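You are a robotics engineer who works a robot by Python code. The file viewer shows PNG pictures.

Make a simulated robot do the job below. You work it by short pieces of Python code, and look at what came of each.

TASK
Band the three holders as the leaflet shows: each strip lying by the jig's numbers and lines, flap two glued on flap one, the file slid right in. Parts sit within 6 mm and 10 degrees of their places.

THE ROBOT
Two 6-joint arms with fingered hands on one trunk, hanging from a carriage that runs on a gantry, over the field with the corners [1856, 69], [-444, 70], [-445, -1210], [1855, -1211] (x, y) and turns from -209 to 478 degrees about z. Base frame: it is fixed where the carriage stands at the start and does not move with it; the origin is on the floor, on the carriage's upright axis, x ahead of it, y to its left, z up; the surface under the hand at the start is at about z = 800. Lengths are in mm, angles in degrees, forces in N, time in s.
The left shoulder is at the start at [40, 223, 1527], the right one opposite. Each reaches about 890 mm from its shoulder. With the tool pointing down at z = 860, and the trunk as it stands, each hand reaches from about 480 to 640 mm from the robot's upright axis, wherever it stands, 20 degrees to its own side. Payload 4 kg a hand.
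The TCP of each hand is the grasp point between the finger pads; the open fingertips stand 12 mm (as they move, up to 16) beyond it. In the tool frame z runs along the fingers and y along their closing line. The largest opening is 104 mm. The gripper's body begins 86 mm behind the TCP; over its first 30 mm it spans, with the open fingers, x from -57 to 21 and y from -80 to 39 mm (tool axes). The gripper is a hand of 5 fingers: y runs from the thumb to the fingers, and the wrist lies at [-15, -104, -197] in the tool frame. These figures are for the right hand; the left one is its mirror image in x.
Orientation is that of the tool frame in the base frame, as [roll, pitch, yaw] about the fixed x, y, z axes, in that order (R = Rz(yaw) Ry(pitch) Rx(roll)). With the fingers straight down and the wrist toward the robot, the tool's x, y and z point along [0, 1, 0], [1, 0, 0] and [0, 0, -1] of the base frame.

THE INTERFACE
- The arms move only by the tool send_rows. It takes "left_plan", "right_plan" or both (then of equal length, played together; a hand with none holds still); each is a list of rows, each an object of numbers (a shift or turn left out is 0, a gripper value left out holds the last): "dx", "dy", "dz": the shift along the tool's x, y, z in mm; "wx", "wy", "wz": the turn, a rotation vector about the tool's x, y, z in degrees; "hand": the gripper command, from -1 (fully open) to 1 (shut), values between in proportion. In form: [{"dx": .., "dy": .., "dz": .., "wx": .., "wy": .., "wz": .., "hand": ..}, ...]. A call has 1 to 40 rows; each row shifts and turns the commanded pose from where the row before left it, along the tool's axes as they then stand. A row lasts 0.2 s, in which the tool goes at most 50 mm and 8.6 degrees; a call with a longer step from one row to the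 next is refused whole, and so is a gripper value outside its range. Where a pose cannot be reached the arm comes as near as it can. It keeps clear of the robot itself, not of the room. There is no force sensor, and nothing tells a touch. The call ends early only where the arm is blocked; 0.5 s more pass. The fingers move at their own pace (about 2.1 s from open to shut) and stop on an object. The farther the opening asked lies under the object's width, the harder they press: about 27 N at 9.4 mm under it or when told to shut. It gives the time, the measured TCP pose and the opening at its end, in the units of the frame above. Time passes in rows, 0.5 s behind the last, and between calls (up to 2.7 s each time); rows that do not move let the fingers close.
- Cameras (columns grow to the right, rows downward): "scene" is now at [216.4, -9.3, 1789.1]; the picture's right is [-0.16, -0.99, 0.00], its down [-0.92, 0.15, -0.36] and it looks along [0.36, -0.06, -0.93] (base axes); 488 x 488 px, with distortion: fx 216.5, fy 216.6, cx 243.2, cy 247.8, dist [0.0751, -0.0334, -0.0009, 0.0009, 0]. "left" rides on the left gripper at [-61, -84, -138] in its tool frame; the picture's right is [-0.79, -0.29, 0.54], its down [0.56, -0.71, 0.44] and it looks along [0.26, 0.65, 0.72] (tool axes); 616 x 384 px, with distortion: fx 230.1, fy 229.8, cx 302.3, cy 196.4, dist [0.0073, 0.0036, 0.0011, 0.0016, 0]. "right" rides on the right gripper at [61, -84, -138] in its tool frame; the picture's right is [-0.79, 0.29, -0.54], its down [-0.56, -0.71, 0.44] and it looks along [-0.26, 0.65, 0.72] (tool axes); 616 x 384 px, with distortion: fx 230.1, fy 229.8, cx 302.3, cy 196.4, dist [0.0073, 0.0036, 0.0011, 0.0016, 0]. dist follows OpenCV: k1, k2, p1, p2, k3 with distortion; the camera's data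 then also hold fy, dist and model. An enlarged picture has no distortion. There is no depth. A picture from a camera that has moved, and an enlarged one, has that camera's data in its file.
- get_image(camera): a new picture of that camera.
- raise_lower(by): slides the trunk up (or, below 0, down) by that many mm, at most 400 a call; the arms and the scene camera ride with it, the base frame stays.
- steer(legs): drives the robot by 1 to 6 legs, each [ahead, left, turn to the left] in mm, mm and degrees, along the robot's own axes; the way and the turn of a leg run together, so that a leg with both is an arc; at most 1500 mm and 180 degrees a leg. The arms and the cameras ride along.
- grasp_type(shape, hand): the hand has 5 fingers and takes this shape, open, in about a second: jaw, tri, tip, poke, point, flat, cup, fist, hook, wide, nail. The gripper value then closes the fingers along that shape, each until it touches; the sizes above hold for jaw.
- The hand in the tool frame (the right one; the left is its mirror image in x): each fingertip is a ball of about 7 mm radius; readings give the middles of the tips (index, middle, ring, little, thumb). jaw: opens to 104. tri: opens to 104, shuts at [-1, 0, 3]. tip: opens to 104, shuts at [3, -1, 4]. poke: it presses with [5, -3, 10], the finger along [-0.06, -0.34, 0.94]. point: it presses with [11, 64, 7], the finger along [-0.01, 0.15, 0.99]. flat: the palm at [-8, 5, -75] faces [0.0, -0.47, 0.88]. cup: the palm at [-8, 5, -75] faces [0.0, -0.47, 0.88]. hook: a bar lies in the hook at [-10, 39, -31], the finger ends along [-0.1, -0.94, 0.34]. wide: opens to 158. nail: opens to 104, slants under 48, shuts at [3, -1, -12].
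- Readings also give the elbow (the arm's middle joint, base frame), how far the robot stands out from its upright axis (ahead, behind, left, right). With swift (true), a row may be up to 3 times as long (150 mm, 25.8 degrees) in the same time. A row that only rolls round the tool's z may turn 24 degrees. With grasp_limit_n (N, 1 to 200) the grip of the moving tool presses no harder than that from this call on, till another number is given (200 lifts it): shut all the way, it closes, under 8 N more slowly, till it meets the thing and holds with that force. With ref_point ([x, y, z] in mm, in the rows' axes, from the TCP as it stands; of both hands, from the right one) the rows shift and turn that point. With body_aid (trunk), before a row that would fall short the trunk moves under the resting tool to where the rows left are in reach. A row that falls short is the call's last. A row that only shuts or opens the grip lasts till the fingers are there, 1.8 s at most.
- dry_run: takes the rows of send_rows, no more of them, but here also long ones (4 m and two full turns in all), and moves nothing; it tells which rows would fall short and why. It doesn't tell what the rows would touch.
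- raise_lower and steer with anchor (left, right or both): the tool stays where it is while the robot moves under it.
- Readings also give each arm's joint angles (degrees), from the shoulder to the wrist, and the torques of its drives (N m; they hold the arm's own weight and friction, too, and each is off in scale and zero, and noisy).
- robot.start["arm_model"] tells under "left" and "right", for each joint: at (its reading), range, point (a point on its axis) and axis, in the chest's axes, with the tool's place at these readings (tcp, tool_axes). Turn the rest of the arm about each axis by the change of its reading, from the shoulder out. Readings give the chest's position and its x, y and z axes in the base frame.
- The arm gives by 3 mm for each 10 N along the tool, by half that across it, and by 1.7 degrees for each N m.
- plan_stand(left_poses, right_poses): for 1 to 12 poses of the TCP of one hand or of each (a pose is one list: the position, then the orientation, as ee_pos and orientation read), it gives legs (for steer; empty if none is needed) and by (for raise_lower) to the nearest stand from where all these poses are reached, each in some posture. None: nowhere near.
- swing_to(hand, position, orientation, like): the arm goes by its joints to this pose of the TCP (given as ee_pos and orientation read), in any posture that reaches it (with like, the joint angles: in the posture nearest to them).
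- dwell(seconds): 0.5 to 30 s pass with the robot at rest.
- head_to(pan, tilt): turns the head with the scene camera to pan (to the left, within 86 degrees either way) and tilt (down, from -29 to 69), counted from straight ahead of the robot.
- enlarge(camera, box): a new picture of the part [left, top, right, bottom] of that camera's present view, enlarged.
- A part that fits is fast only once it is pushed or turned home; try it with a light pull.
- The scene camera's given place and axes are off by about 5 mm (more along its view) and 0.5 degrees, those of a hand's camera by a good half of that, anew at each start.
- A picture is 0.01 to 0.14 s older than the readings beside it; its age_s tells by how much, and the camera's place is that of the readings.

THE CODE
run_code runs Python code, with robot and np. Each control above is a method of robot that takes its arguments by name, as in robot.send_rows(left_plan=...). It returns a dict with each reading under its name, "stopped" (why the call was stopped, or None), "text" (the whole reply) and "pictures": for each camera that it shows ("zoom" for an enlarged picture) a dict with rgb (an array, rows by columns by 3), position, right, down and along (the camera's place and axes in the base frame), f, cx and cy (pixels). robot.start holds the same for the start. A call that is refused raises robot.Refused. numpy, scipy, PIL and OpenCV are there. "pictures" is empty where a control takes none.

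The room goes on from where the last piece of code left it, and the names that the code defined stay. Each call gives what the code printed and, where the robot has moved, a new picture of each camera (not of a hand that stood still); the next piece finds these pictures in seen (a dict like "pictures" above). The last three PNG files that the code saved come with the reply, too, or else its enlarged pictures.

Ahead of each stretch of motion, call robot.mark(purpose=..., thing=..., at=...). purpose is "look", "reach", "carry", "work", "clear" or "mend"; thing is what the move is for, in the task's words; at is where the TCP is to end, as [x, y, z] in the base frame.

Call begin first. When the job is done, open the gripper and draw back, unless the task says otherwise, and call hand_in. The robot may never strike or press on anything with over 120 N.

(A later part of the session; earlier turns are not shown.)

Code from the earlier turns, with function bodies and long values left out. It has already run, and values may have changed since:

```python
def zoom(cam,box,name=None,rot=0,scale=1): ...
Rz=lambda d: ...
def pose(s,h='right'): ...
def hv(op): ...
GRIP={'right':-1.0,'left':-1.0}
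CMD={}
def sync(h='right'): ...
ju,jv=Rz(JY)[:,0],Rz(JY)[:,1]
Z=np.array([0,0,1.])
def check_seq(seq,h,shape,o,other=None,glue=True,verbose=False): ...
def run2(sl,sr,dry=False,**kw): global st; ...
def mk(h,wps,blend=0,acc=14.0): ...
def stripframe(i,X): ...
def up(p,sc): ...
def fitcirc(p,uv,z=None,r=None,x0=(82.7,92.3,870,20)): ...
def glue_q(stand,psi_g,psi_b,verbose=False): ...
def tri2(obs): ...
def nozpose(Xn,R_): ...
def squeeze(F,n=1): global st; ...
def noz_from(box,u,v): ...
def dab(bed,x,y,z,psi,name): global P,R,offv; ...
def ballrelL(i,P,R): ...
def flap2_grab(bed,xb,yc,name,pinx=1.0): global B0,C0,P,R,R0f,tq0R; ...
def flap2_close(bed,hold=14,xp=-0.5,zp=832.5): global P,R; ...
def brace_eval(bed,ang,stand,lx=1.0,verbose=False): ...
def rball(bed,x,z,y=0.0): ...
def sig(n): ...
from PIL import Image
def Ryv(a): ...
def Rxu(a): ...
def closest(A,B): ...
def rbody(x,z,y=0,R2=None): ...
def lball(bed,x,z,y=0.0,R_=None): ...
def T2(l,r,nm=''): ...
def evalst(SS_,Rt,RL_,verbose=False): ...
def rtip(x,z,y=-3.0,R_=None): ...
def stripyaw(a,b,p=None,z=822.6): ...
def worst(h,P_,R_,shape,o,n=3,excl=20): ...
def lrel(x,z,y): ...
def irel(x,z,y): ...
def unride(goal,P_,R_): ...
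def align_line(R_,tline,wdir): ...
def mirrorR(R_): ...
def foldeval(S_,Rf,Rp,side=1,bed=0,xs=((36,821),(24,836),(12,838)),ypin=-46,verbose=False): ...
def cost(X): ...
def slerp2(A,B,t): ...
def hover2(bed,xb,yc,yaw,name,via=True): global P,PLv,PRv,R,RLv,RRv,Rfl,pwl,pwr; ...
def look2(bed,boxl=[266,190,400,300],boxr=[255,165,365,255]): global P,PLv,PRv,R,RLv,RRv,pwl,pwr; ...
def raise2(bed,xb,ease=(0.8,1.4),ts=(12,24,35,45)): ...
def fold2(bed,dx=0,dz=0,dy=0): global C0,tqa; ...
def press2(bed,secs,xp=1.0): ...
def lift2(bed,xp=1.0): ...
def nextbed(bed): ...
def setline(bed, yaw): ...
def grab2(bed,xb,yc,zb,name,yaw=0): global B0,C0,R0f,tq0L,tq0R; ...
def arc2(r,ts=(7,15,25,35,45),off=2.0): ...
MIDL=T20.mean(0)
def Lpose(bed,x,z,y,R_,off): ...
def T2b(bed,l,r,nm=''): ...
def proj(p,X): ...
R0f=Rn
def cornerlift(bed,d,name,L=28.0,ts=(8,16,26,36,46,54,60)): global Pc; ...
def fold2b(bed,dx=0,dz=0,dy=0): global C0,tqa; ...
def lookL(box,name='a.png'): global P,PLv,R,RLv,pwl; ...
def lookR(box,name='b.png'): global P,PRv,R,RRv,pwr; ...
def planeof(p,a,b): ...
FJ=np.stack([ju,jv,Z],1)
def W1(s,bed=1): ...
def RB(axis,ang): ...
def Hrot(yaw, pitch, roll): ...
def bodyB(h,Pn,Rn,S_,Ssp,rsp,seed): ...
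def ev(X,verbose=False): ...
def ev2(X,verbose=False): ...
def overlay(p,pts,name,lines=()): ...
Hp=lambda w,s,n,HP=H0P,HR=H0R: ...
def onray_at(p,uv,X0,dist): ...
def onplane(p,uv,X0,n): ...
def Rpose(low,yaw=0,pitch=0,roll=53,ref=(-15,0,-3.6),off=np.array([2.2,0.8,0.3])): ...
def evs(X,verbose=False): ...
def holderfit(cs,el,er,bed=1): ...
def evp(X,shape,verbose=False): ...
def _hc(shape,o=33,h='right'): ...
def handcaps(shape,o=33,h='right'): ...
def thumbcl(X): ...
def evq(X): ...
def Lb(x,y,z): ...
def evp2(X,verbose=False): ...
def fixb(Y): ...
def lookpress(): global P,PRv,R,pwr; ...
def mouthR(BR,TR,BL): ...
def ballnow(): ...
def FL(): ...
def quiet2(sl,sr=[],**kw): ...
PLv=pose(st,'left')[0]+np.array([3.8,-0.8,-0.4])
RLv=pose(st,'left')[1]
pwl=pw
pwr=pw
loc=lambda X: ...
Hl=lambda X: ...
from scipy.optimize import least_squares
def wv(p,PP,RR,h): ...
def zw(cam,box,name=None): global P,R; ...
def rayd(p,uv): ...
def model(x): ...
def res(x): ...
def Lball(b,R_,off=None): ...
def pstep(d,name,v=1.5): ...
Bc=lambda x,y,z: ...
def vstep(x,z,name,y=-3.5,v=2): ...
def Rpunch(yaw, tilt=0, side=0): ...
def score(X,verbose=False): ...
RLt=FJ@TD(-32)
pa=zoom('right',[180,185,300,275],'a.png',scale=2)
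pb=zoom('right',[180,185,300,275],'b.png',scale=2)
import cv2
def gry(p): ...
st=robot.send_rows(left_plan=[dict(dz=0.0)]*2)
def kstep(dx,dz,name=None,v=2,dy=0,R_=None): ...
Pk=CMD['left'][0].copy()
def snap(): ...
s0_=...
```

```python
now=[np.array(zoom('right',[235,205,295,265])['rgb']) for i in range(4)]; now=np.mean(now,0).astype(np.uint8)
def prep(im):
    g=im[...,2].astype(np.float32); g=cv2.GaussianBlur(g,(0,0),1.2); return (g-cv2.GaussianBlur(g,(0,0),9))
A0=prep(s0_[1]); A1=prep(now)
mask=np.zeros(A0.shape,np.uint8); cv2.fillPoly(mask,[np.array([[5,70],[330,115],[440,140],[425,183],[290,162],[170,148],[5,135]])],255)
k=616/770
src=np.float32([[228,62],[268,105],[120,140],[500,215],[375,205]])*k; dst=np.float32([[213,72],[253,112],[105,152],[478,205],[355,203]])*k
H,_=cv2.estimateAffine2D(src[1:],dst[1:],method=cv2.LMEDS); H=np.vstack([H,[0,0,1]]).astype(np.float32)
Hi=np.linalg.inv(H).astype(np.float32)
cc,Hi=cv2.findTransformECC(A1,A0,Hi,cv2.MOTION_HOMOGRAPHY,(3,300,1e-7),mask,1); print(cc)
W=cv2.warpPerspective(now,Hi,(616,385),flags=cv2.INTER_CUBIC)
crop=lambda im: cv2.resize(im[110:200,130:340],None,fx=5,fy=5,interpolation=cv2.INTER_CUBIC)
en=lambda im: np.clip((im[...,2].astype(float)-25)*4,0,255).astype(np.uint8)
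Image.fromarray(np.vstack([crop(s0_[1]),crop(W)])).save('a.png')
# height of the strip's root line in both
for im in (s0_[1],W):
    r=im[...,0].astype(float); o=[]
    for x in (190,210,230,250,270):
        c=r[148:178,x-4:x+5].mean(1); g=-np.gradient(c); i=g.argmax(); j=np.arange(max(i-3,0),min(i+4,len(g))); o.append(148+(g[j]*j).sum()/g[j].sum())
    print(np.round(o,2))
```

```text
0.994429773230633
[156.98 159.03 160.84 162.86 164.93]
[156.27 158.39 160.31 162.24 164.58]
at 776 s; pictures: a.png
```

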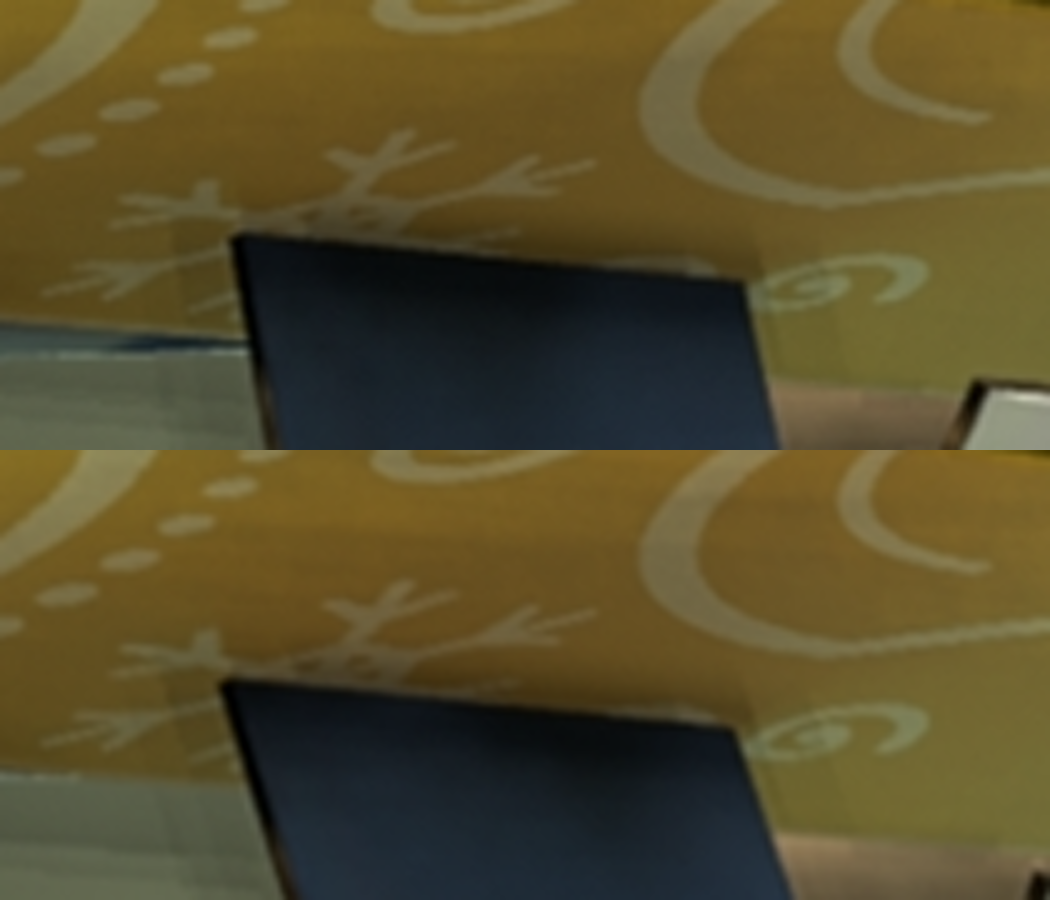

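```python
def camH(p,q):
    # rotation-only homography between two enlarged views
    K=lambda p:np.array([[p['f'],0,p['cx']],[0,p['f'],p['cy']],[0,0,1.]]); Rm=lambda p:np.stack([p['right'],p['down'],p['along']],1)
    return K(q)@Rm(q).T@Rm(p)@np.linalg.inv(K(p))
pn=zoom('right',[235,205,295,265])
def align(im,H0):
    W0=cv2.warpPerspective(im,H0,(616,385),flags=cv2.INTER_CUBIC); A1=prep(W0); best=None
    t=A0[105:150,60:330]; r=cv2.matchTemplate(A1,t,cv2.TM_CCOEFF_NORMED)
    for rot in (0,-3,-6,-9,3):
        M=np.vstack([cv2.getRotationMatrix2D((200,130),rot,1),[0,0,1]]); A2=cv2.warpPerspective(A1,M,(616,385))
        r=cv2.matchTemplate(A2,t,cv2.TM_CCOEFF_NORMED); _,mx,_,loc=cv2.minMaxLoc(r)
        Hi=(np.array([[1,0,60-loc[0]],[0,1,105-loc[1]],[0,0,1.]])@M).astype(np.float32)
        try:
            cc,Hi=cv2.findTransformECC(A1,A0,Hi,cv2.MOTION_HOMOGRAPHY,(3,300,1e-7),mask,1)
            if best is None or cc>best[0]: best=(cc,Hi)
        except cv2.error: pass
    return best[0],cv2.warpPerspective(im,best[1].astype(float)@H0,(616,385),flags=cv2.INTER_CUBIC)
def rootpos(im):
    r=cv2.GaussianBlur(im[...,0].astype(np.float32),(0,0),0.7); o=[]
    def cen(c,a):
        g=c; i=g.argmax(); j=np.arange(max(i-3,0),min(i+4,len(g))); return a+(g[j]*j).sum()/g[j].sum()
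    ys=[cen(-np.gradient(r[146:178,x-4:x+5].mean(1)),146) for x in (190,230,265)]
    ln=np.polyfit((190,230,265),ys,1); out=[]
    for x0,sg in ((177,-1),(280,1)):
        y0=int(round(np.polyval(ln,x0))); yy=np.arange(y0+3,y0+13); xx=[cen(sg*np.gradient(r[y,x0-14:x0+14]),x0-14) for y in yy]
        f=np.polyfit(yy,xx,1); out.append(np.polyval(f,np.polyval(ln,x0)))
    return np.round(ys,2),np.round(out,2)
ims=[]
for nm,im,H0 in (('44N t723',np.array(pa['rgb']),camH(pa,pn)),('8N t738',np.array(pb['rgb']),camH(pb,pn)),('28N t750',s0_[1],np.eye(3)),('6N t776',now,np.eye(3))):
    cc,W=align(im,H0); print(nm,round(cc,3),rootpos(W)); ims.append(cv2.resize(W[125:185,130:340],None,fx=4,fy=4,interpolation=cv2.INTER_CUBIC))
Image.fromarray(np.vstack(ims)).save('a.png')
```

```text
44N t723 0.199 (array([186.04, 176.26, 154.88]), array([170.6 , 274.02]))
8N t738 0.964 (array([157.39, 161.05, 164.72]), array([175.81, 278.89]))
28N t750 1.0 (array([156.96, 160.85, 164.36]), array([174.86, 278.42]))
6N t776 0.994 (array([156.22, 160.32, 163.9 ]), array([172.64, 276.56]))
at 776 s; pictures: a.png
```

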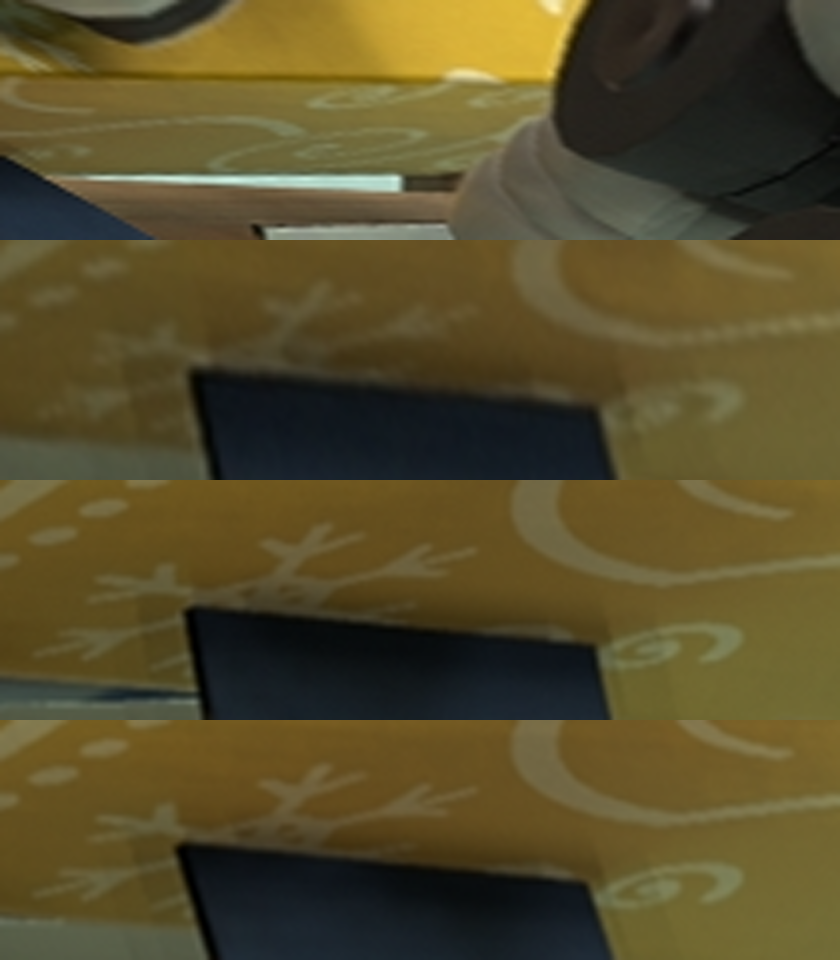

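```python
import time
t_=time.time(); st=robot.dwell(seconds=30); sync('left'); sync('right'); print(time.time()-t_, FL(), st['clock'])
def shot(n=4): return np.mean([np.array(zoom('right',[235,205,295,265])['rgb']) for i in range(n)],0).astype(np.uint8)
im=shot(); cc,W=align(im,np.eye(3)); print(cc,rootpos(W)); Image.fromarray(im).resize((1232,770),Image.BICUBIC).save('a.png')
```

```text
29.85245156288147 [ 0.4 -0.4  0.3] 806.3
code388:22: RuntimeWarning: invalid value encountered in scalar divide
  g=c; i=g.argmax(); j=np.arange(max(i-3,0),min(i+4,len(g))); return a+(g[j]*j).sum()/g[j].sum()
0.19786982687924173 (array([173.85, 163.17, 162.9 ]), array([187.09,    nan]))
at 806 s; pictures: scene, left, a.png
```

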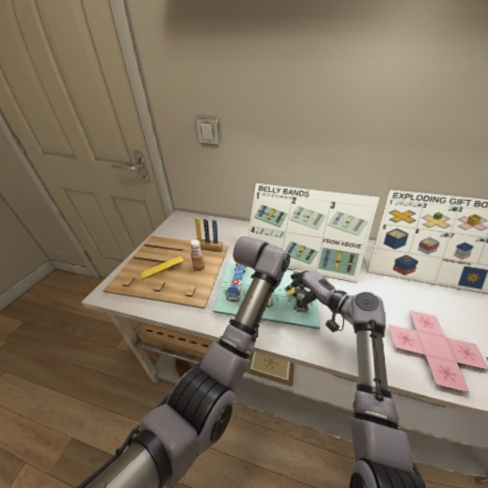

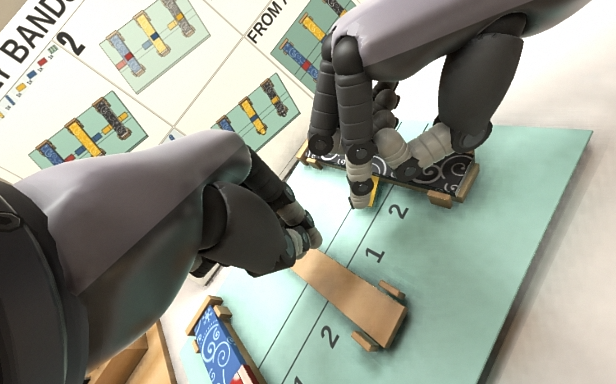

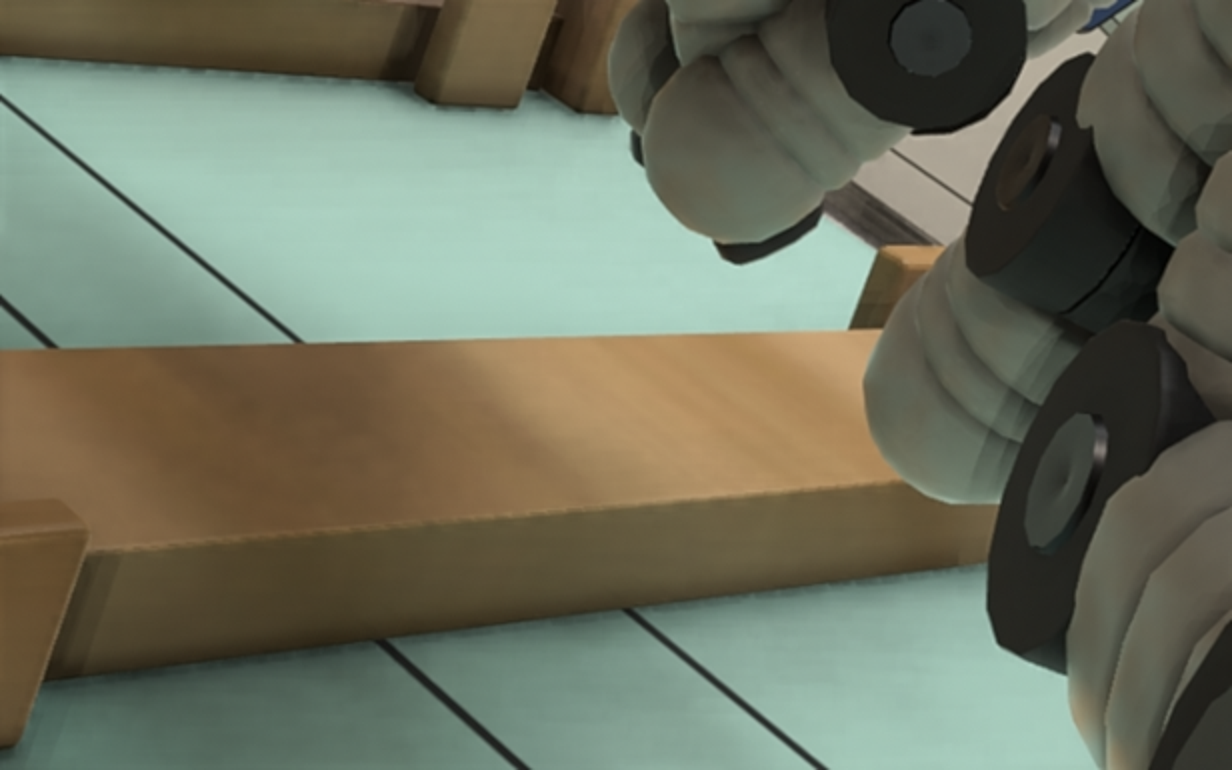

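```python
zoom('scene',[80,200,260,330],'a.png',scale=2)
r3=robot.get_image(camera='scene'); Image.fromarray(r3['pictures']['scene']['rgb']).resize((1220,1220),Image.LANCZOS).save('b.png')
r2=robot.get_image(camera='right'); Image.fromarray(r2['pictures']['right']['rgb']).resize((1232,768),Image.LANCZOS).save('c.png')
```

```text
at 806 s; pictures: a.png, b.png, c.png
```

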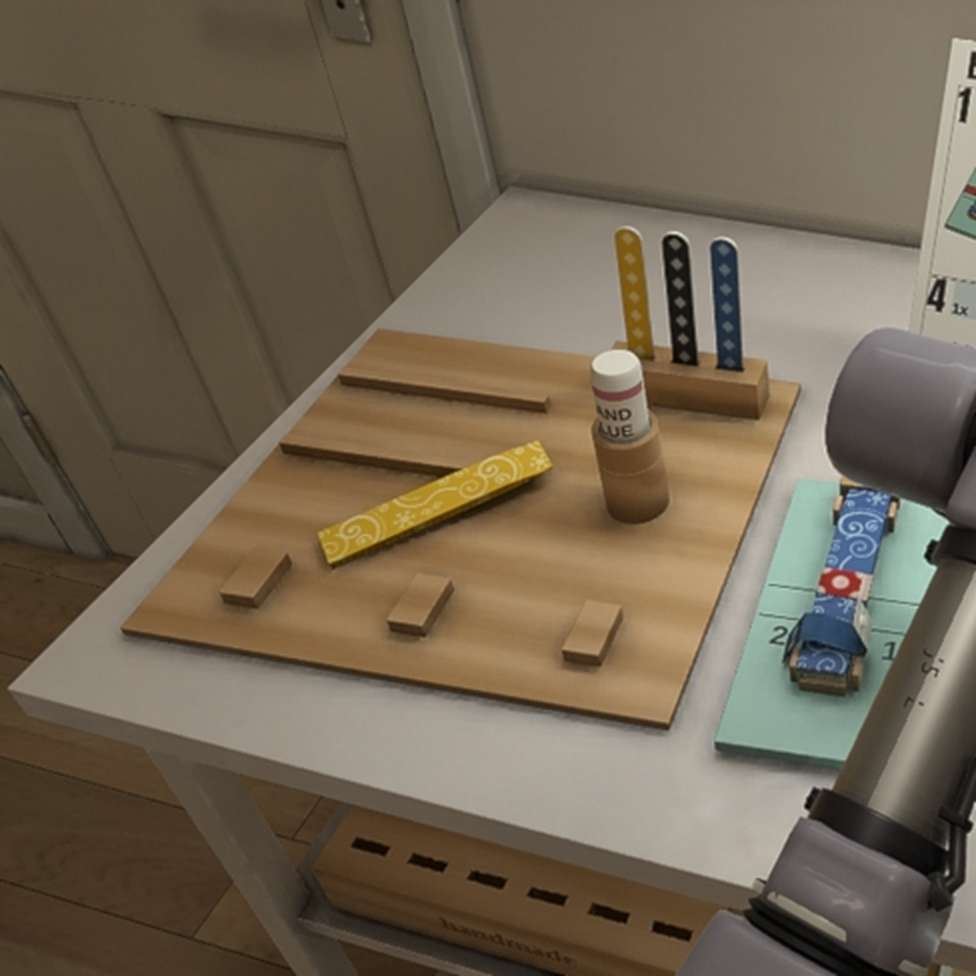

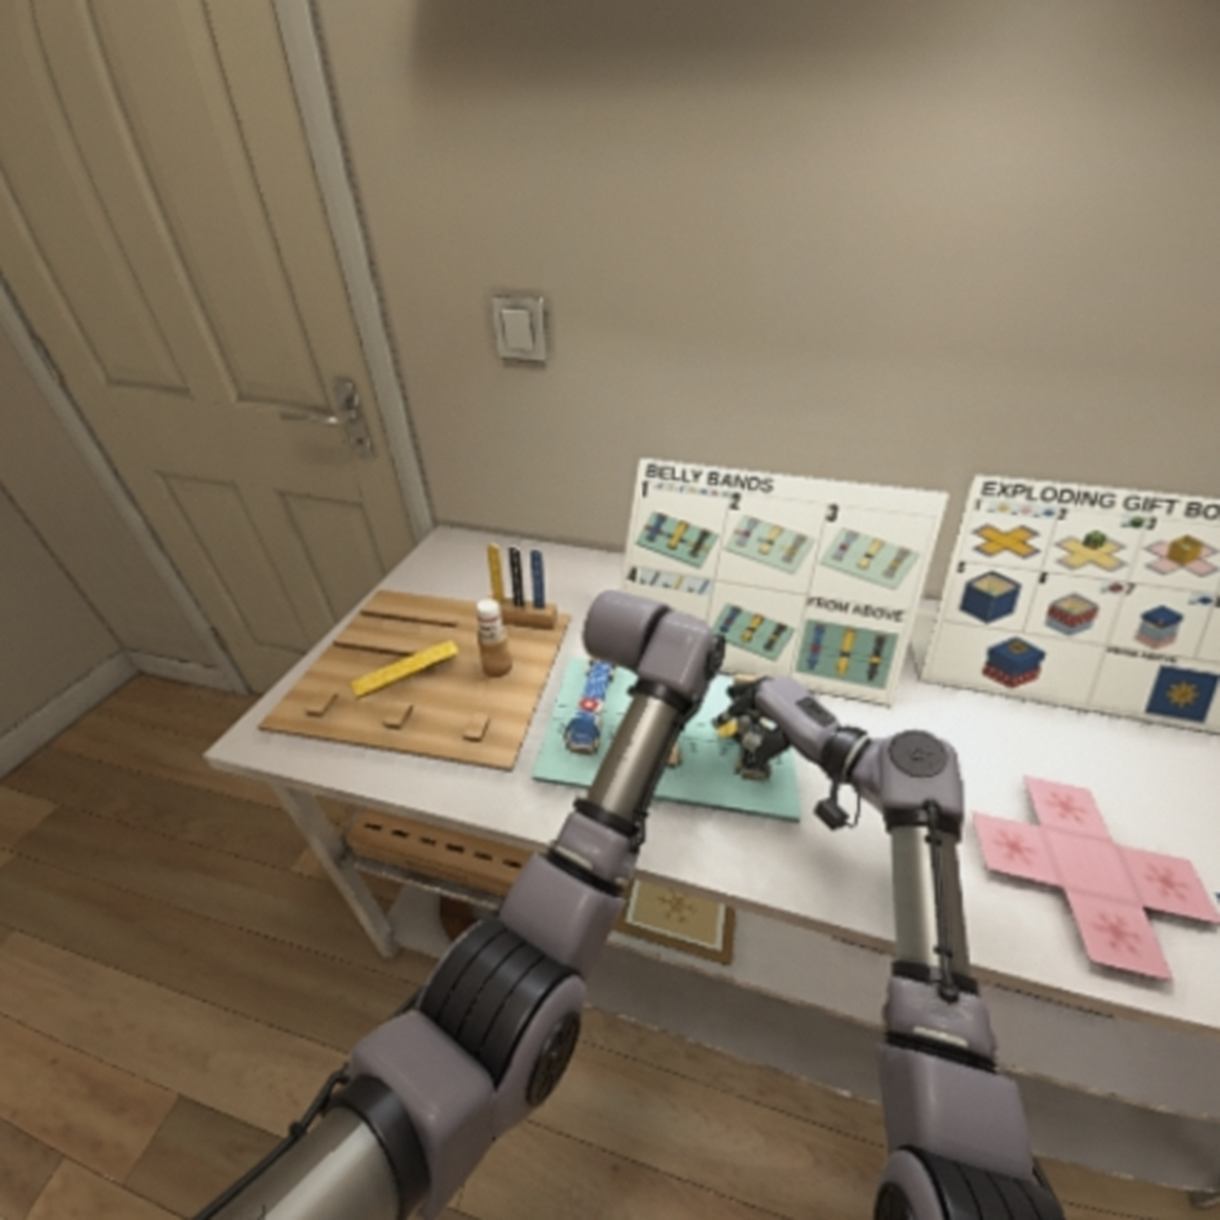

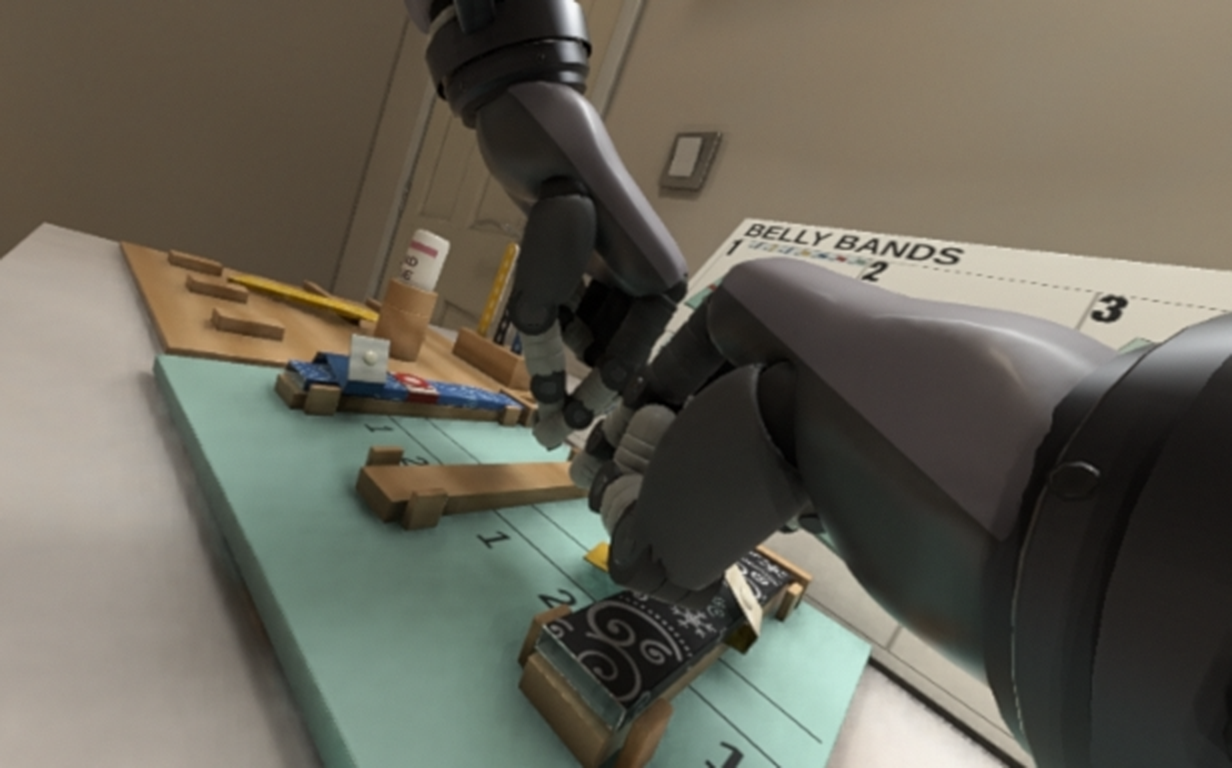

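```python
lookR([130,155,230,220],'b.png')
pS1=zoom('scene',[215,262,255,312],'a.png',scale=2)
pS2=zoom('scene',[130,240,200,290],'c.png',scale=2)
```

```text
vis [426.48  35.39 858.03] [ 136.43  -16.01 -124.75] n 4 rms 0.04 read [423.96  33.45 857.47] vis-cmd [ 0.68 -0.11 -0.67]
at 806 s; pictures: b.png, a.png, c.png
```

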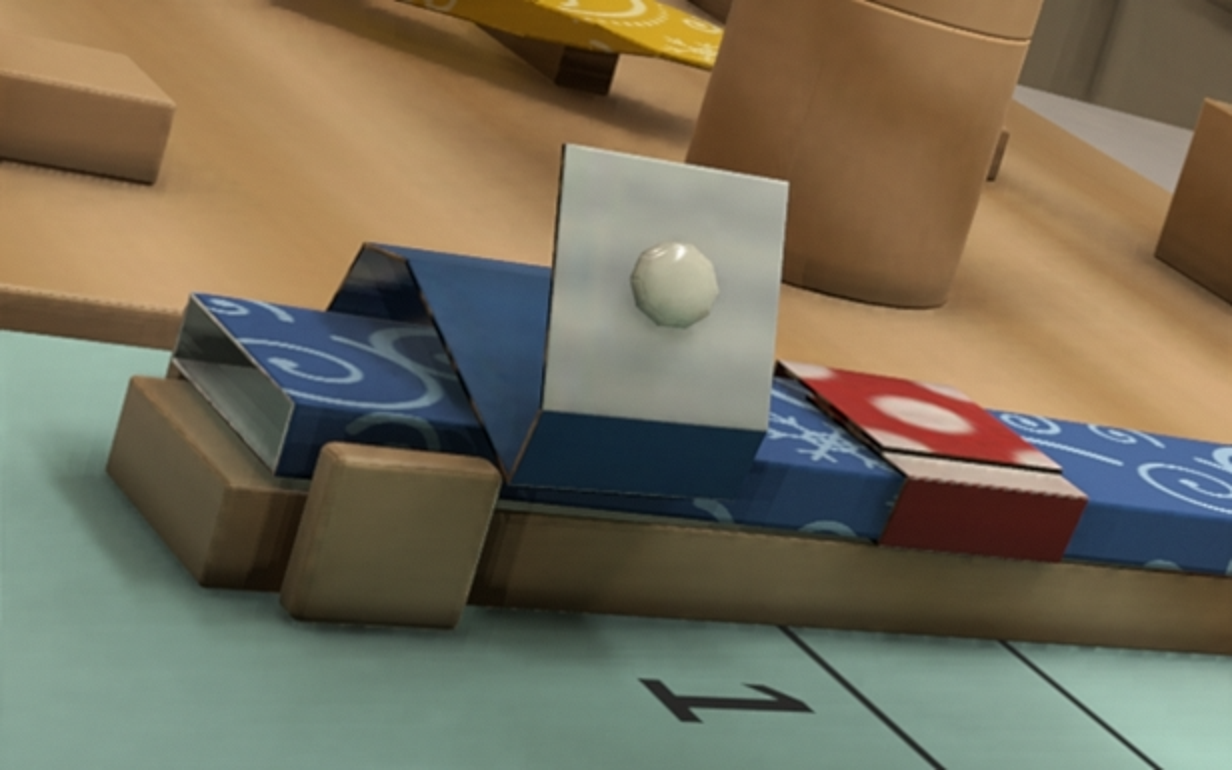

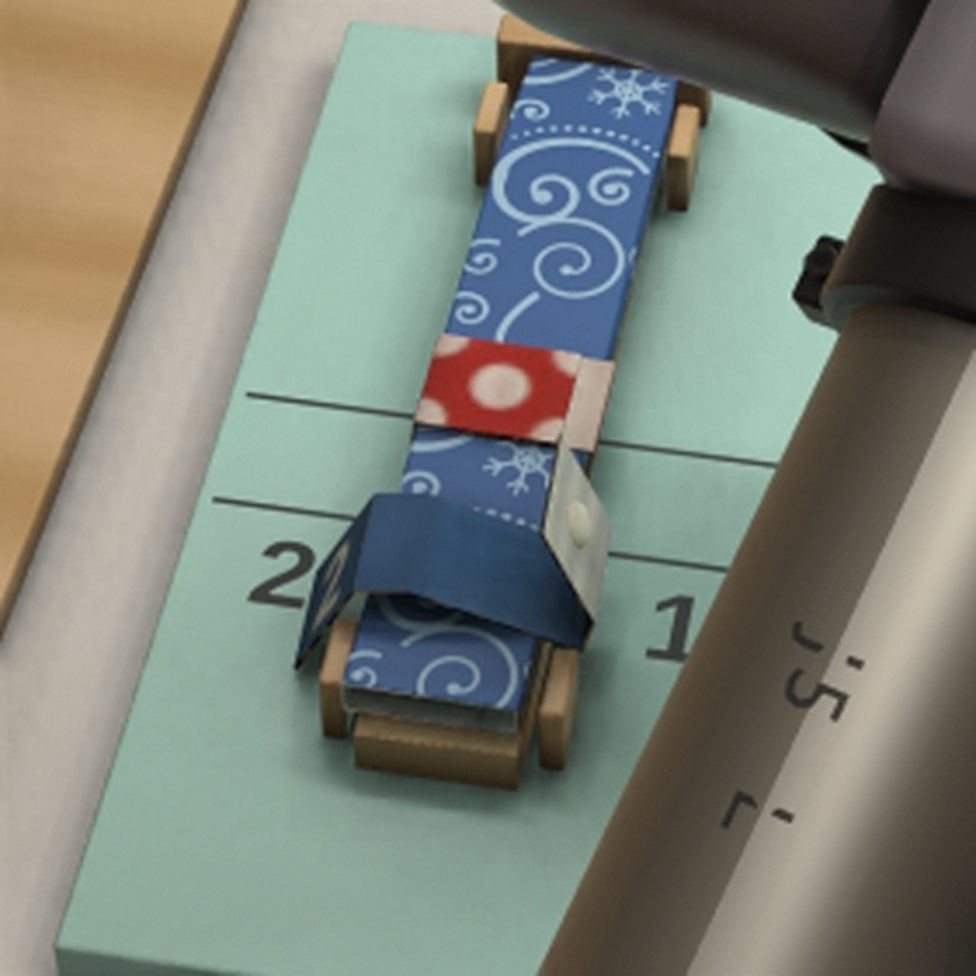

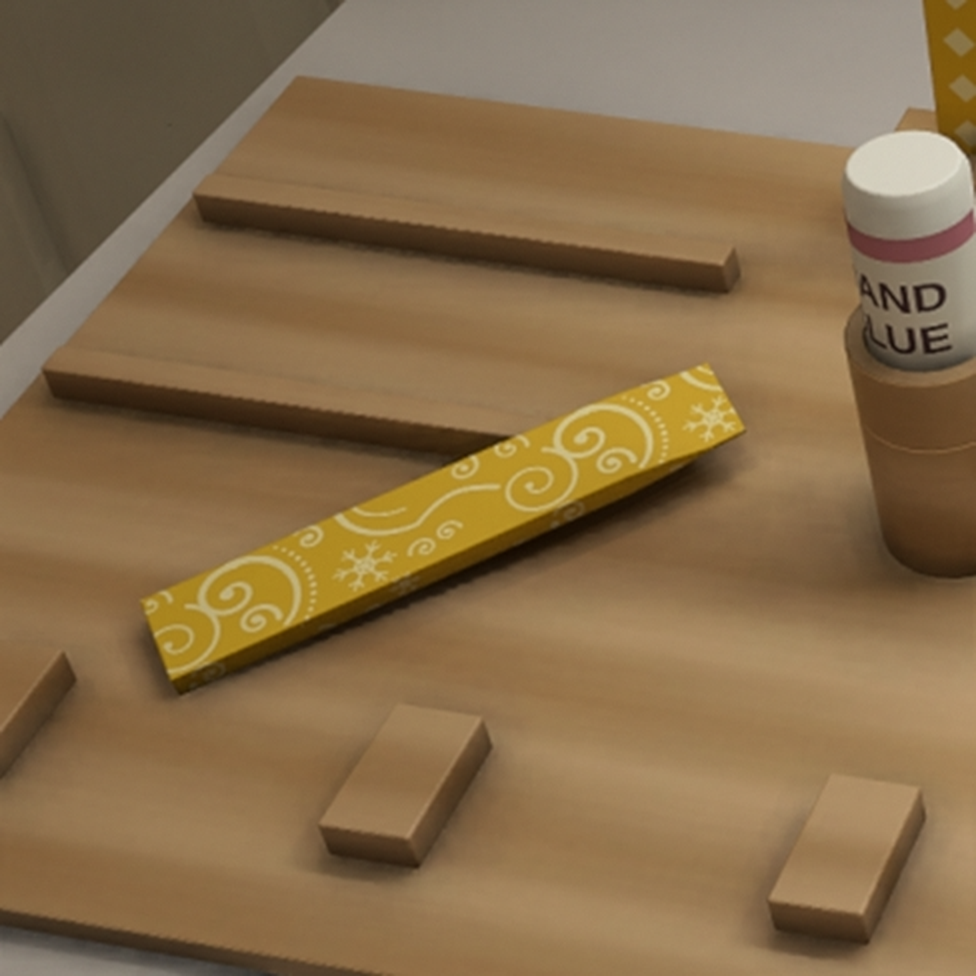

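```python
import types
fs=[(k,v.__code__.co_filename) for k,v in list(globals().items()) if isinstance(v,types.FunctionType) and v.__code__.co_filename.startswith('code')]
fs.sort(key=lambda t:int(''.join(c for c in t[1] if c.isdigit()) or 0)); print(' '.join('%s:%s'%(k,f[4:]) for k,f in fs))
```

```text
zoom:2 camR:5 ray:5 onz:5 tri:5 ortho:5 tiles:5 rotm:6 fk:6 ik:6 margin:6 ikall:6 Rz:6 Rx:6 Ry:6 eul2R:6 R2eul:6 reachmap:7 _K:8 fkb:8 ikb:8 evalstands:8 TD:8 leg_to:11 addview:14 _orth:14 corr:14 V:14 patch:14 feat:14 match:14 addobs:14 show:18 chest:19 pose:19 rows_from:19 refpatch_match:23 autoobs:23 tipsW:24 drawballs:24 plane:25 save:25 hv:26 sync:26 path:26 go:26 grip:26 _run0:26 quickview:28 locate:28 zt:30 toolpose:30 vispose:30 edge_pts:37 fit_model:37 strip_segs:37 toolview:37 bundle:41 inhand_mid:44 run:51 predict:51 worldview:51 boxfor:51 world_strip:51 inhand_strip:52 rel:53 corr_move:54 dropobs:55 recmd:56 pre_strip:61 pre_mid:67 base:75 prepose:75 drive:75 quality:86 holder_grip:88 armW:91 cyl:91 gray:92 align_holder:92 toolboxfor:92 holder_inhand:92 holder_pick:93 holder_rel:94 holder_set:96 to_holder:97 holder_down:99 holder_carry:102 simpath:110 interp:110 ride:110 ballpose:111 jp:111 goto_vis:115 ballrel:115 spheres:119 _hc0:119 fakest:120 dry_joint:120 armspheres:122 RzB:122 RxB:122 RyB:122 ikw:122 qual2:122 pairclear:122 cem:122 obst:123 formation:124 mirror:124 form_poses:125 bodyspheres:125 draw:125 stand_for:126 sim_stands:126 joint_path:129 drive_a:130 curstand:131 qpose:132 check_seq:133 run2:134 mk:134 hmeas:136 fz:138 stripframe:140 ony:140 toworld:140 arcseq:141 flapmeas:146 arcseq2:163 circ:166 up:166 fitcirc:166 glue_q:167 tri2:177 nozpose:177 squeeze:178 noz_from:180 dab:180 ballrelL:184 flap2_grab:184 flap2_close:185 brace_eval:186 rball:187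 sig:192 Ryv:197 Rxu:197 closest:199 rbody:210 lball:211 T2:212 evalst:213 rtip:230 stripyaw:232 worst:234 lrel:243 irel:243 unride:249 align_line:252 mirrorR:259 foldeval:259 cost:265 slerp2:266 hover2:269 look2:269 raise2:270 fold2:271 press2:273 lift2:273 nextbed:274 grab2:275 setline:275 arc2:279 Lpose:287 T2b:288 cornerlift:289 fold2b:292 lookL:298 lookR:298 planeof:302 W1:303 RB:303 Hrot:303 bodyB:303 ev:304 ev2:305 overlay:309 Hp:309 onray_at:312 onplane:312 Rpose:317 evs:318 holderfit:320 evp:323 handcaps:328 _hc:328 evq:329 thumbcl:329 Lb:332 evp2:335 fixb:335 lookpress:336 mouthR:339 ballnow:345 FL:345 quiet2:345 loc:350 Hl:357 res:359 wv:359 zw:359 rayd:359 model:359 Lball:360 pstep:362 Bc:365 vstep:365 Rpunch:369 score:373 f:374 gry:382 kstep:385 snap:386 en:387 prep:387 crop:387 camH:388 align:388 rootpos:388 shot:389
at 806 s; pictures: none, as the robot has not moved
```

```python
def smodel(x,bed):
    Rm=Hrot(np.array([x[3]]),np.array([x[4]]),np.array([x[5]]))[0]; O=W1(x[:3],bed); aA,aB,a1,b1=x[6:10]
    d=lambda a: np.array([np.cos(np.radians(a)),np.sin(np.radians(a))])
    A=np.array([15.5,0]); B=A+8.8*d(aA); T=B+24*d(aA+aB); A1=np.array([-15.5,0]); B1=A1+8.8*d(180-a1); E=B1+26.3*d(180-a1-b1); p={}
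    for k,v in dict(A=A,B=B,T=T,A1=A1,B1=B1,E=E).items():
        p[k+'f']=O+Rm@np.array([v[0],-10.5,v[1]]); p[k+'r']=O+Rm@np.array([v[0],10.5,v[1]])
    return p
def sfit(OP,OL,x0,bed,extra=None,shift=None):
    def rs(x):
        p=smodel(x,bed); r=[]
        for v,uv,k in OP:
            o,d=rayd(v,uv); o=o+(x[10:13] if v is shift else 0); X=p[k] if isinstance(k,str) else k; e=X-o; r+=list((e-d*(e@d))*(0.6 if v is shift else 1))
        for v,uv,k1,k2 in OL:
            o,d=rayd(v,uv); o=o+(x[10:13] if v is shift else 0); n=np.cross(d,p[k2]-p[k1]); r.append((p[k1]-o)@n/np.linalg.norm(n))
        r+=list(x[10:13]*0.05)+list((x[6:10]-np.array(x0[6:10]))*0.002)
        if extra: r+=extra(p)
        return np.array(r)
    s=least_squares(rs,list(x0)+[0,0,0]); print(s.x.round(1),'rms %.2f'%np.sqrt(np.mean(s.fun**2))); p=smodel(s.x,bed)
    print({k:stripframe(bed,v).round(1).tolist() for k,v in p.items()}); return s.x,p
ref=[(pS1,(359,737),W1([-13.7,-65.3,822],0)),(pS1,(521,755),W1([13.7,-65.3,822],0))]
OP=[(pwr,(566,144),'Tf'),(pwr,(789,183),'Tr'),(pwr,(543,408),'Bf'),(pwr,(768,431),'Br'),(pwr,(506,486),'Af'),(pwr,(406,260),'A1f'),(pwr,(367,243),'B1f'),
    (pS1,(542,535),'Tf'),(pS1,(560,443),'Tr'),(pS1,(594,620),'Bf'),(pS1,(586,650),'Af'),(pS1,(353,596),'B1f'),(pS1,(372,494),'B1r'),(pS1,(296,669),'Ef')]+ref
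OL=[(pwr,(328,309),'B1f','Ef'),(pwr,(548,266),'B1f','B1r')]
xs,ps=sfit(OP,OL,[3,-35,835,0,0,-20,92,39,-35,-45],0,shift=pS1)
oS=np.array(pS2['position'])+xs[10:13]
def sz(p,uv,z):
    o,d=rayd(p,uv); o=o+xs[10:13]; return o+d*(z-o[2])/d[2]
TLm,TRm=sz(pS2,(141,601),816.5),sz(pS2,(171,680),816.5); 
for z in (819,822,825): 
    a,b_=sz(pS2,(708,363),z),sz(pS2,(746,431),z); m=(TLm+TRm)/2; r_=(a+b_)/2; print(z,m,r_,np.linalg.norm(r_-m),np.linalg.norm(TLm-TRm),np.linalg.norm(a-b_),np.degrees(np.arctan2(*(r_-m)[[1,0]])))
```

```text
[  5.1 -36.3 832.9   3.    1.2 -21.5  92.7  39.2 -27.8 -57.1   9.6   3.6  -1.5] rms 0.21
{'Af': [20.1, -45.9, 827.0], 'Ar': [19.0, -24.9, 827.4], 'Bf': [22.9, -45.9, 835.3], 'Br': [21.8, -24.9, 835.8], 'Tf': [14.6, -46.8, 857.8], 'Tr': [13.5, -25.9, 858.2], 'A1f': [-8.7, -47.6, 838.3], 'A1r': [-9.8, -26.7, 838.8], 'B1f': [-17.5, -48.1, 837.4], 'B1r': [-18.6, -27.1, 837.8], 'Ef': [-29.3, -48.2, 813.9], 'Er': [-30.4, -27.2, 814.3]}
819 [-96.86  -9.81 816.5 ] [  4.17 111.23 819.  ] 157.68282903729823 32.812883730331016 32.710317257345125 50.14597823002173
822 [-96.86  -9.81 816.5 ] [  6.21 108.43 822.  ] 156.95452747641508 32.812883730331016 32.54434228812799 48.91816296875138
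825 [-96.86  -9.81 816.5 ] [  8.25 105.63 825.  ] 156.35722333725747 32.812883730331016 32.37836731891094 47.67825847566754
at 806 s; pictures: none, as the robot has not moved
```

```python
Rs=Rz(3.0)@R0f
offL=np.array([4.3,0.3,-0.4])
Ph=Lpose(0,-19,850,-37.6,Rs,offL)
seq=mk('left',[dict(p=CMD['left'][0]+Z*22-ju*15,R=slerp2(CMD['left'][1],Rs,0.2),v=16,w=6),dict(p=Ph+Z*32+ju*12,R=Rs,v=24,w=7),dict(p=Ph,v=12)],blend=14)
o=check_seq(seq,'left','tip',50,verbose=False); print(o[-1].round(),len(seq))
print(check_seq([(Ph-Z*11,Rs,0)],'left','tip',29))
if o[:,-3].min()>2 and o[:,-2].min()>3:
    robot.mark(purpose='mend',thing='blue strip',at=[float(v) for v in (Ph-Z*11).round()])
    st=robot.grasp_type(shape='tip',hand='left'); sync('left'); GRIP['left']=-1
    seq=mk('left',[dict(p=CMD['left'][0]+Z*22-ju*15,R=slerp2(CMD['left'][1],Rs,0.2),v=16,w=6),dict(p=Ph+Z*32+ju*12,R=Rs,v=24,w=7),dict(p=Ph,v=12)],blend=14)
    run2([(p,R_,hv(29)) for p,R_,g in seq],[],grasp_limit_n=30)
    lookL([280,195,390,295]); lookR([125,145,225,215]); print(ballrelL(0,PLv,RLv))
```

```text
min qual 14 obst 10 other 999
[228.  -5. 852.  41.  -2.  88.  -0. -91.  33.  17.  10. 999.] 12
min qual 18 obst -1 other 999
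[[227.71  -5.12 841.01  39.67  -1.84  87.54  -0.14 -89.86  33.    18.14  -0.5  999.  ]]
left [228.0, -4.3, 851.5] meas-cmd [ 0.3  0.8 -0.5] open 28.8 tq [19.79, -0.17, -0.06, 7.16, -0.65, 0.67, -0.06]
right [424.7, 37.6, 859.0] meas-cmd [-1.1  2.1  0.3] open 0.0 tq [19.29, -2.86, 0.32, 6.29, 0.55, 0.3, 0.2]
vis [231.68  -3.92 850.97] [-175.02   20.61 -158.52] n 5 rms 0.04 read [226.74  -3.85 851.03] vis-cmd [ 3.98  1.2  -1.04]
vis [426.4   38.73 859.19] [ 136.5   -16.03 -124.72] n 4 rms 0.03 read [424.32  37.53 858.56] vis-cmd [0.6  3.23 0.49]
[[-22.01 -14.66 847.54]
 [-16.94 -58.84 849.73]]
at 811 s; pictures: scene, right, left, a.png, b.png
```

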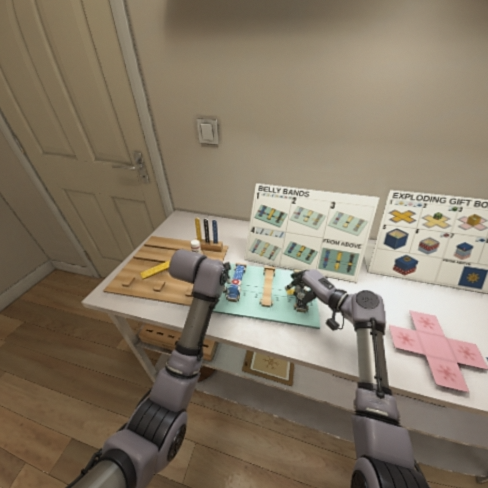

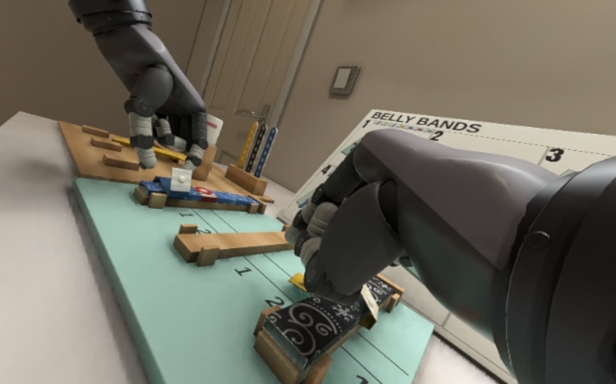

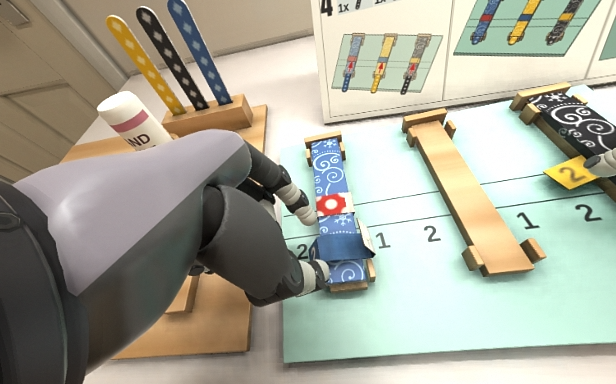

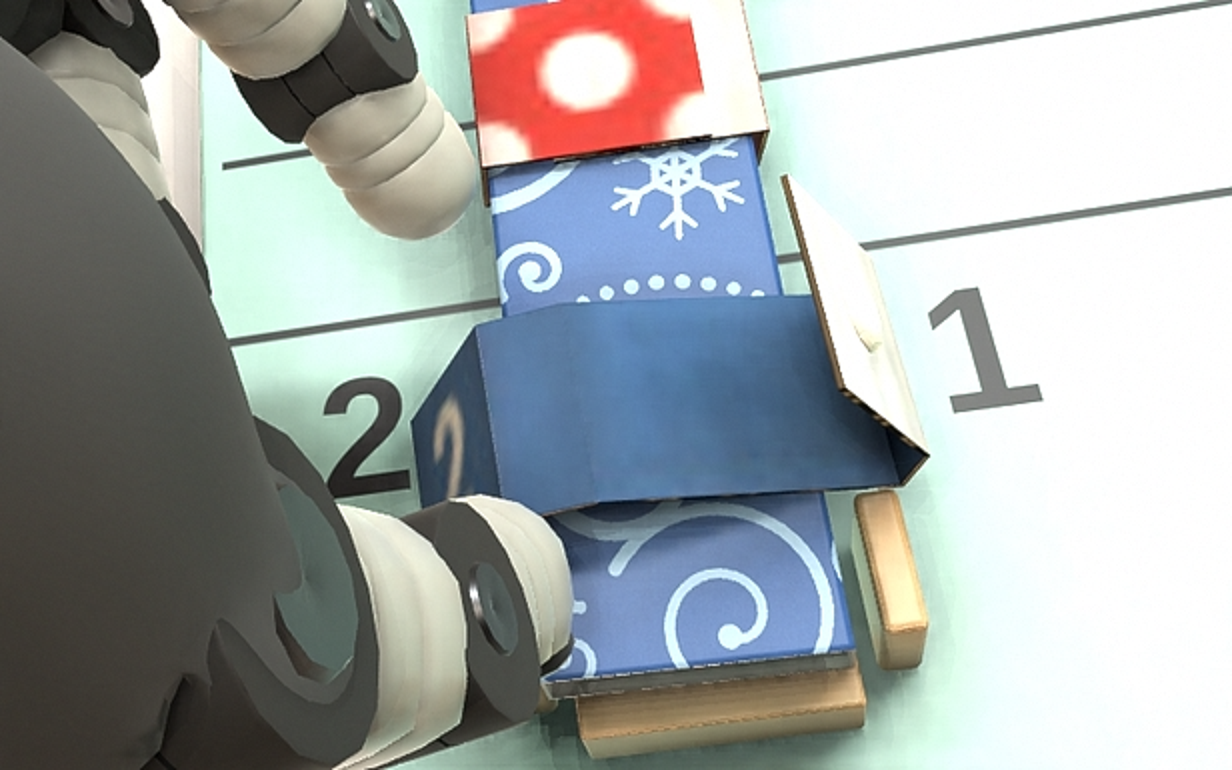

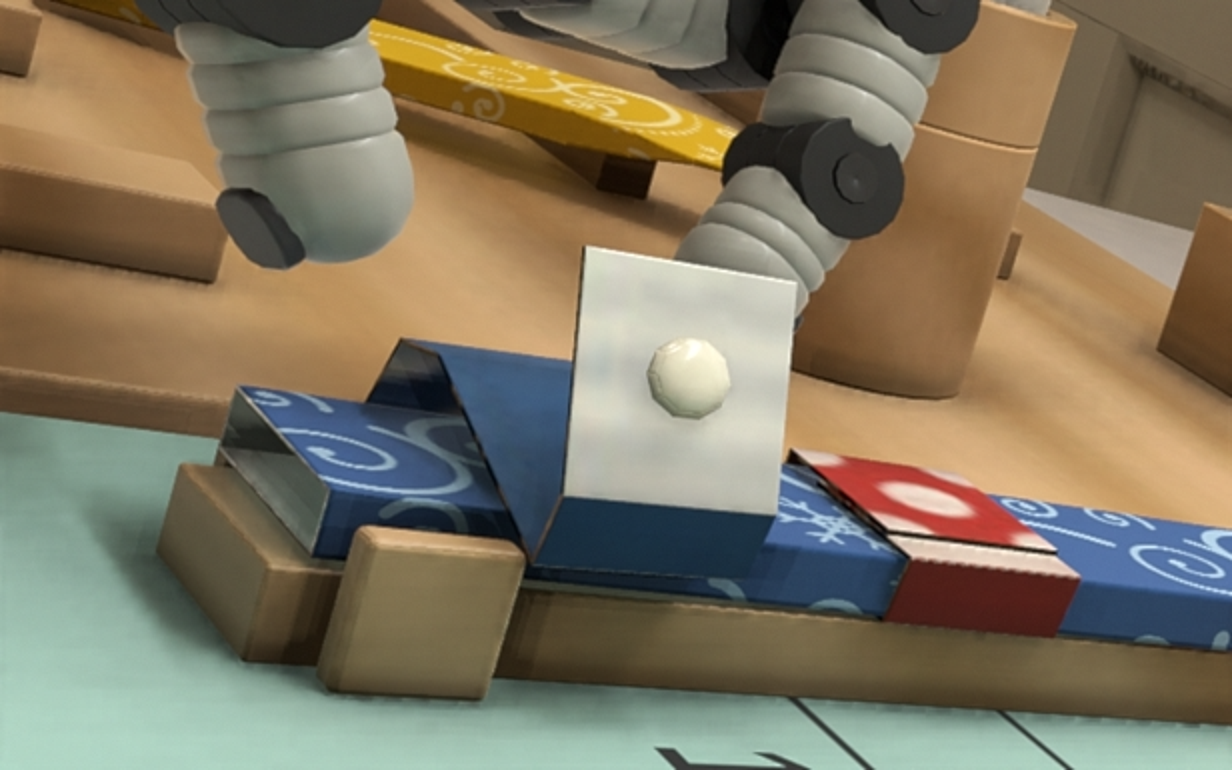

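```python
OP=[(pwl,(841,390),'Tf'),(pwl,(784,177),'Tr'),(pwl,(929,456),'Bf'),(pwl,(901,486),'Af'),(pwl,(575,303),'A1r'),(pwl,(599,501),'A1f'),(pwl,(477,326),'B1r'),(pwl,(412,421),'Er'),
    (pwr,(586,246),'Tf'),(pwr,(797,282),'Tr'),(pwr,(562,494),'Bf'),(pwr,(777,515),'Br'),(pwr,(531,565),'Af'),(pwr,(438,353),'A1f'),(pwr,(402,339),'B1f')]
xs,ps=sfit(OP,[(pwr,(366,400),'B1f','Ef')],xs[:10],0)
print(st['left_fingertips'], FJ.T@RLv@np.array([-7.8,33.8,0.5]), stripframe(0,PLv+RLv@MIDL), stripframe(0,PLv+RLv@np.array([-4.2,-1.1,4.1])))
```

```text
[  6.5 -36.9 833.2   2.5   0.8 -21.8  94.6  38.7 -29.2 -55.5   0.    0.    0. ] rms 0.20
{'Af': [21.3, -46.7, 827.3], 'Ar': [20.4, -25.7, 827.6], 'Bf': [23.9, -46.7, 835.7], 'Br': [23.0, -25.7, 836.0], 'Tf': [15.1, -47.4, 858.1], 'Tr': [14.2, -26.4, 858.4], 'A1f': [-7.5, -48.1, 838.9], 'A1r': [-8.4, -27.1, 839.2], 'B1f': [-16.2, -48.5, 837.7], 'B1r': [-17.1, -27.5, 838.0], 'Ef': [-28.2, -48.6, 814.3], 'Er': [-29.1, -27.7, 814.6]}
[[-6.2, 20.9, 4.2], [9.3, -4.2, -46.9], [26.4, -7.2, -55.3], [41.9, -10.7, -61.1], [-0.1, -23.2, 3.4]] [-1.12 34.67 -0.47] [-19.23 -36.68 849.37] [-18.44 -36.43 848.72]
at 811 s; pictures: none, as the robot has not moved
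```

```python
Pc=CMD['left'][0]+ju*1.7-jv*2.2-Z*9.3
tq0L=list(st['left_joint torques']); tqa=list(tq0L)
run2([(p,R_,hv(28)) for p,R_,g in mk('left',[dict(p=Pc+Z*5,v=3.5),dict(p=Pc,v=2.5)],blend=1.5)],[])
lookL([280,195,390,295]); lookR([125,150,225,220]); print(ballrelL(0,PLv,RLv),stripframe(0,PLv+RLv@np.array([-4.2,-1.1,4.1])),st['left_fingertips'],FL())
```

```text
left [230.3, -7.7, 842.5] meas-cmd [ 0.7 -0.5 -0.2] open 28.8 tq [19.14, 0.15, -0.02, 6.66, -0.65, 0.76, -0.03]
right [424.7, 37.2, 858.5] meas-cmd [-1.1  1.7 -0.2] open 0.0 tq [19.46, -3.53, 0.15, 6.28, 0.57, 0.33, 0.15]
vis [234.09  -6.67 841.95] [-174.96   20.57 -158.49] n 4 rms 0.04 read [229.87  -6.21 841.56] vis-cmd [ 4.48  0.48 -0.76]
vis [426.69  38.44 858.88] [ 136.52  -16.08 -124.78] n 4 rms 0.04 read [424.38  37.04 858.07] vis-cmd [0.89 2.94 0.18]
[[-19.88 -17.63 838.5 ]
 [-15.62 -59.89 841.4 ]] [-16.3 -39.4 839.7] [[-6.2, 20.9, 4.2], [9.3, -4.2, -46.9], [26.4, -7.2, -55.3], [41.9, -10.7, -61.1], [-0.1, -21.2, 2.5]] [-0.1  1.6 -1.5]
at 812 s; pictures: scene, left, a.png, b.png
```

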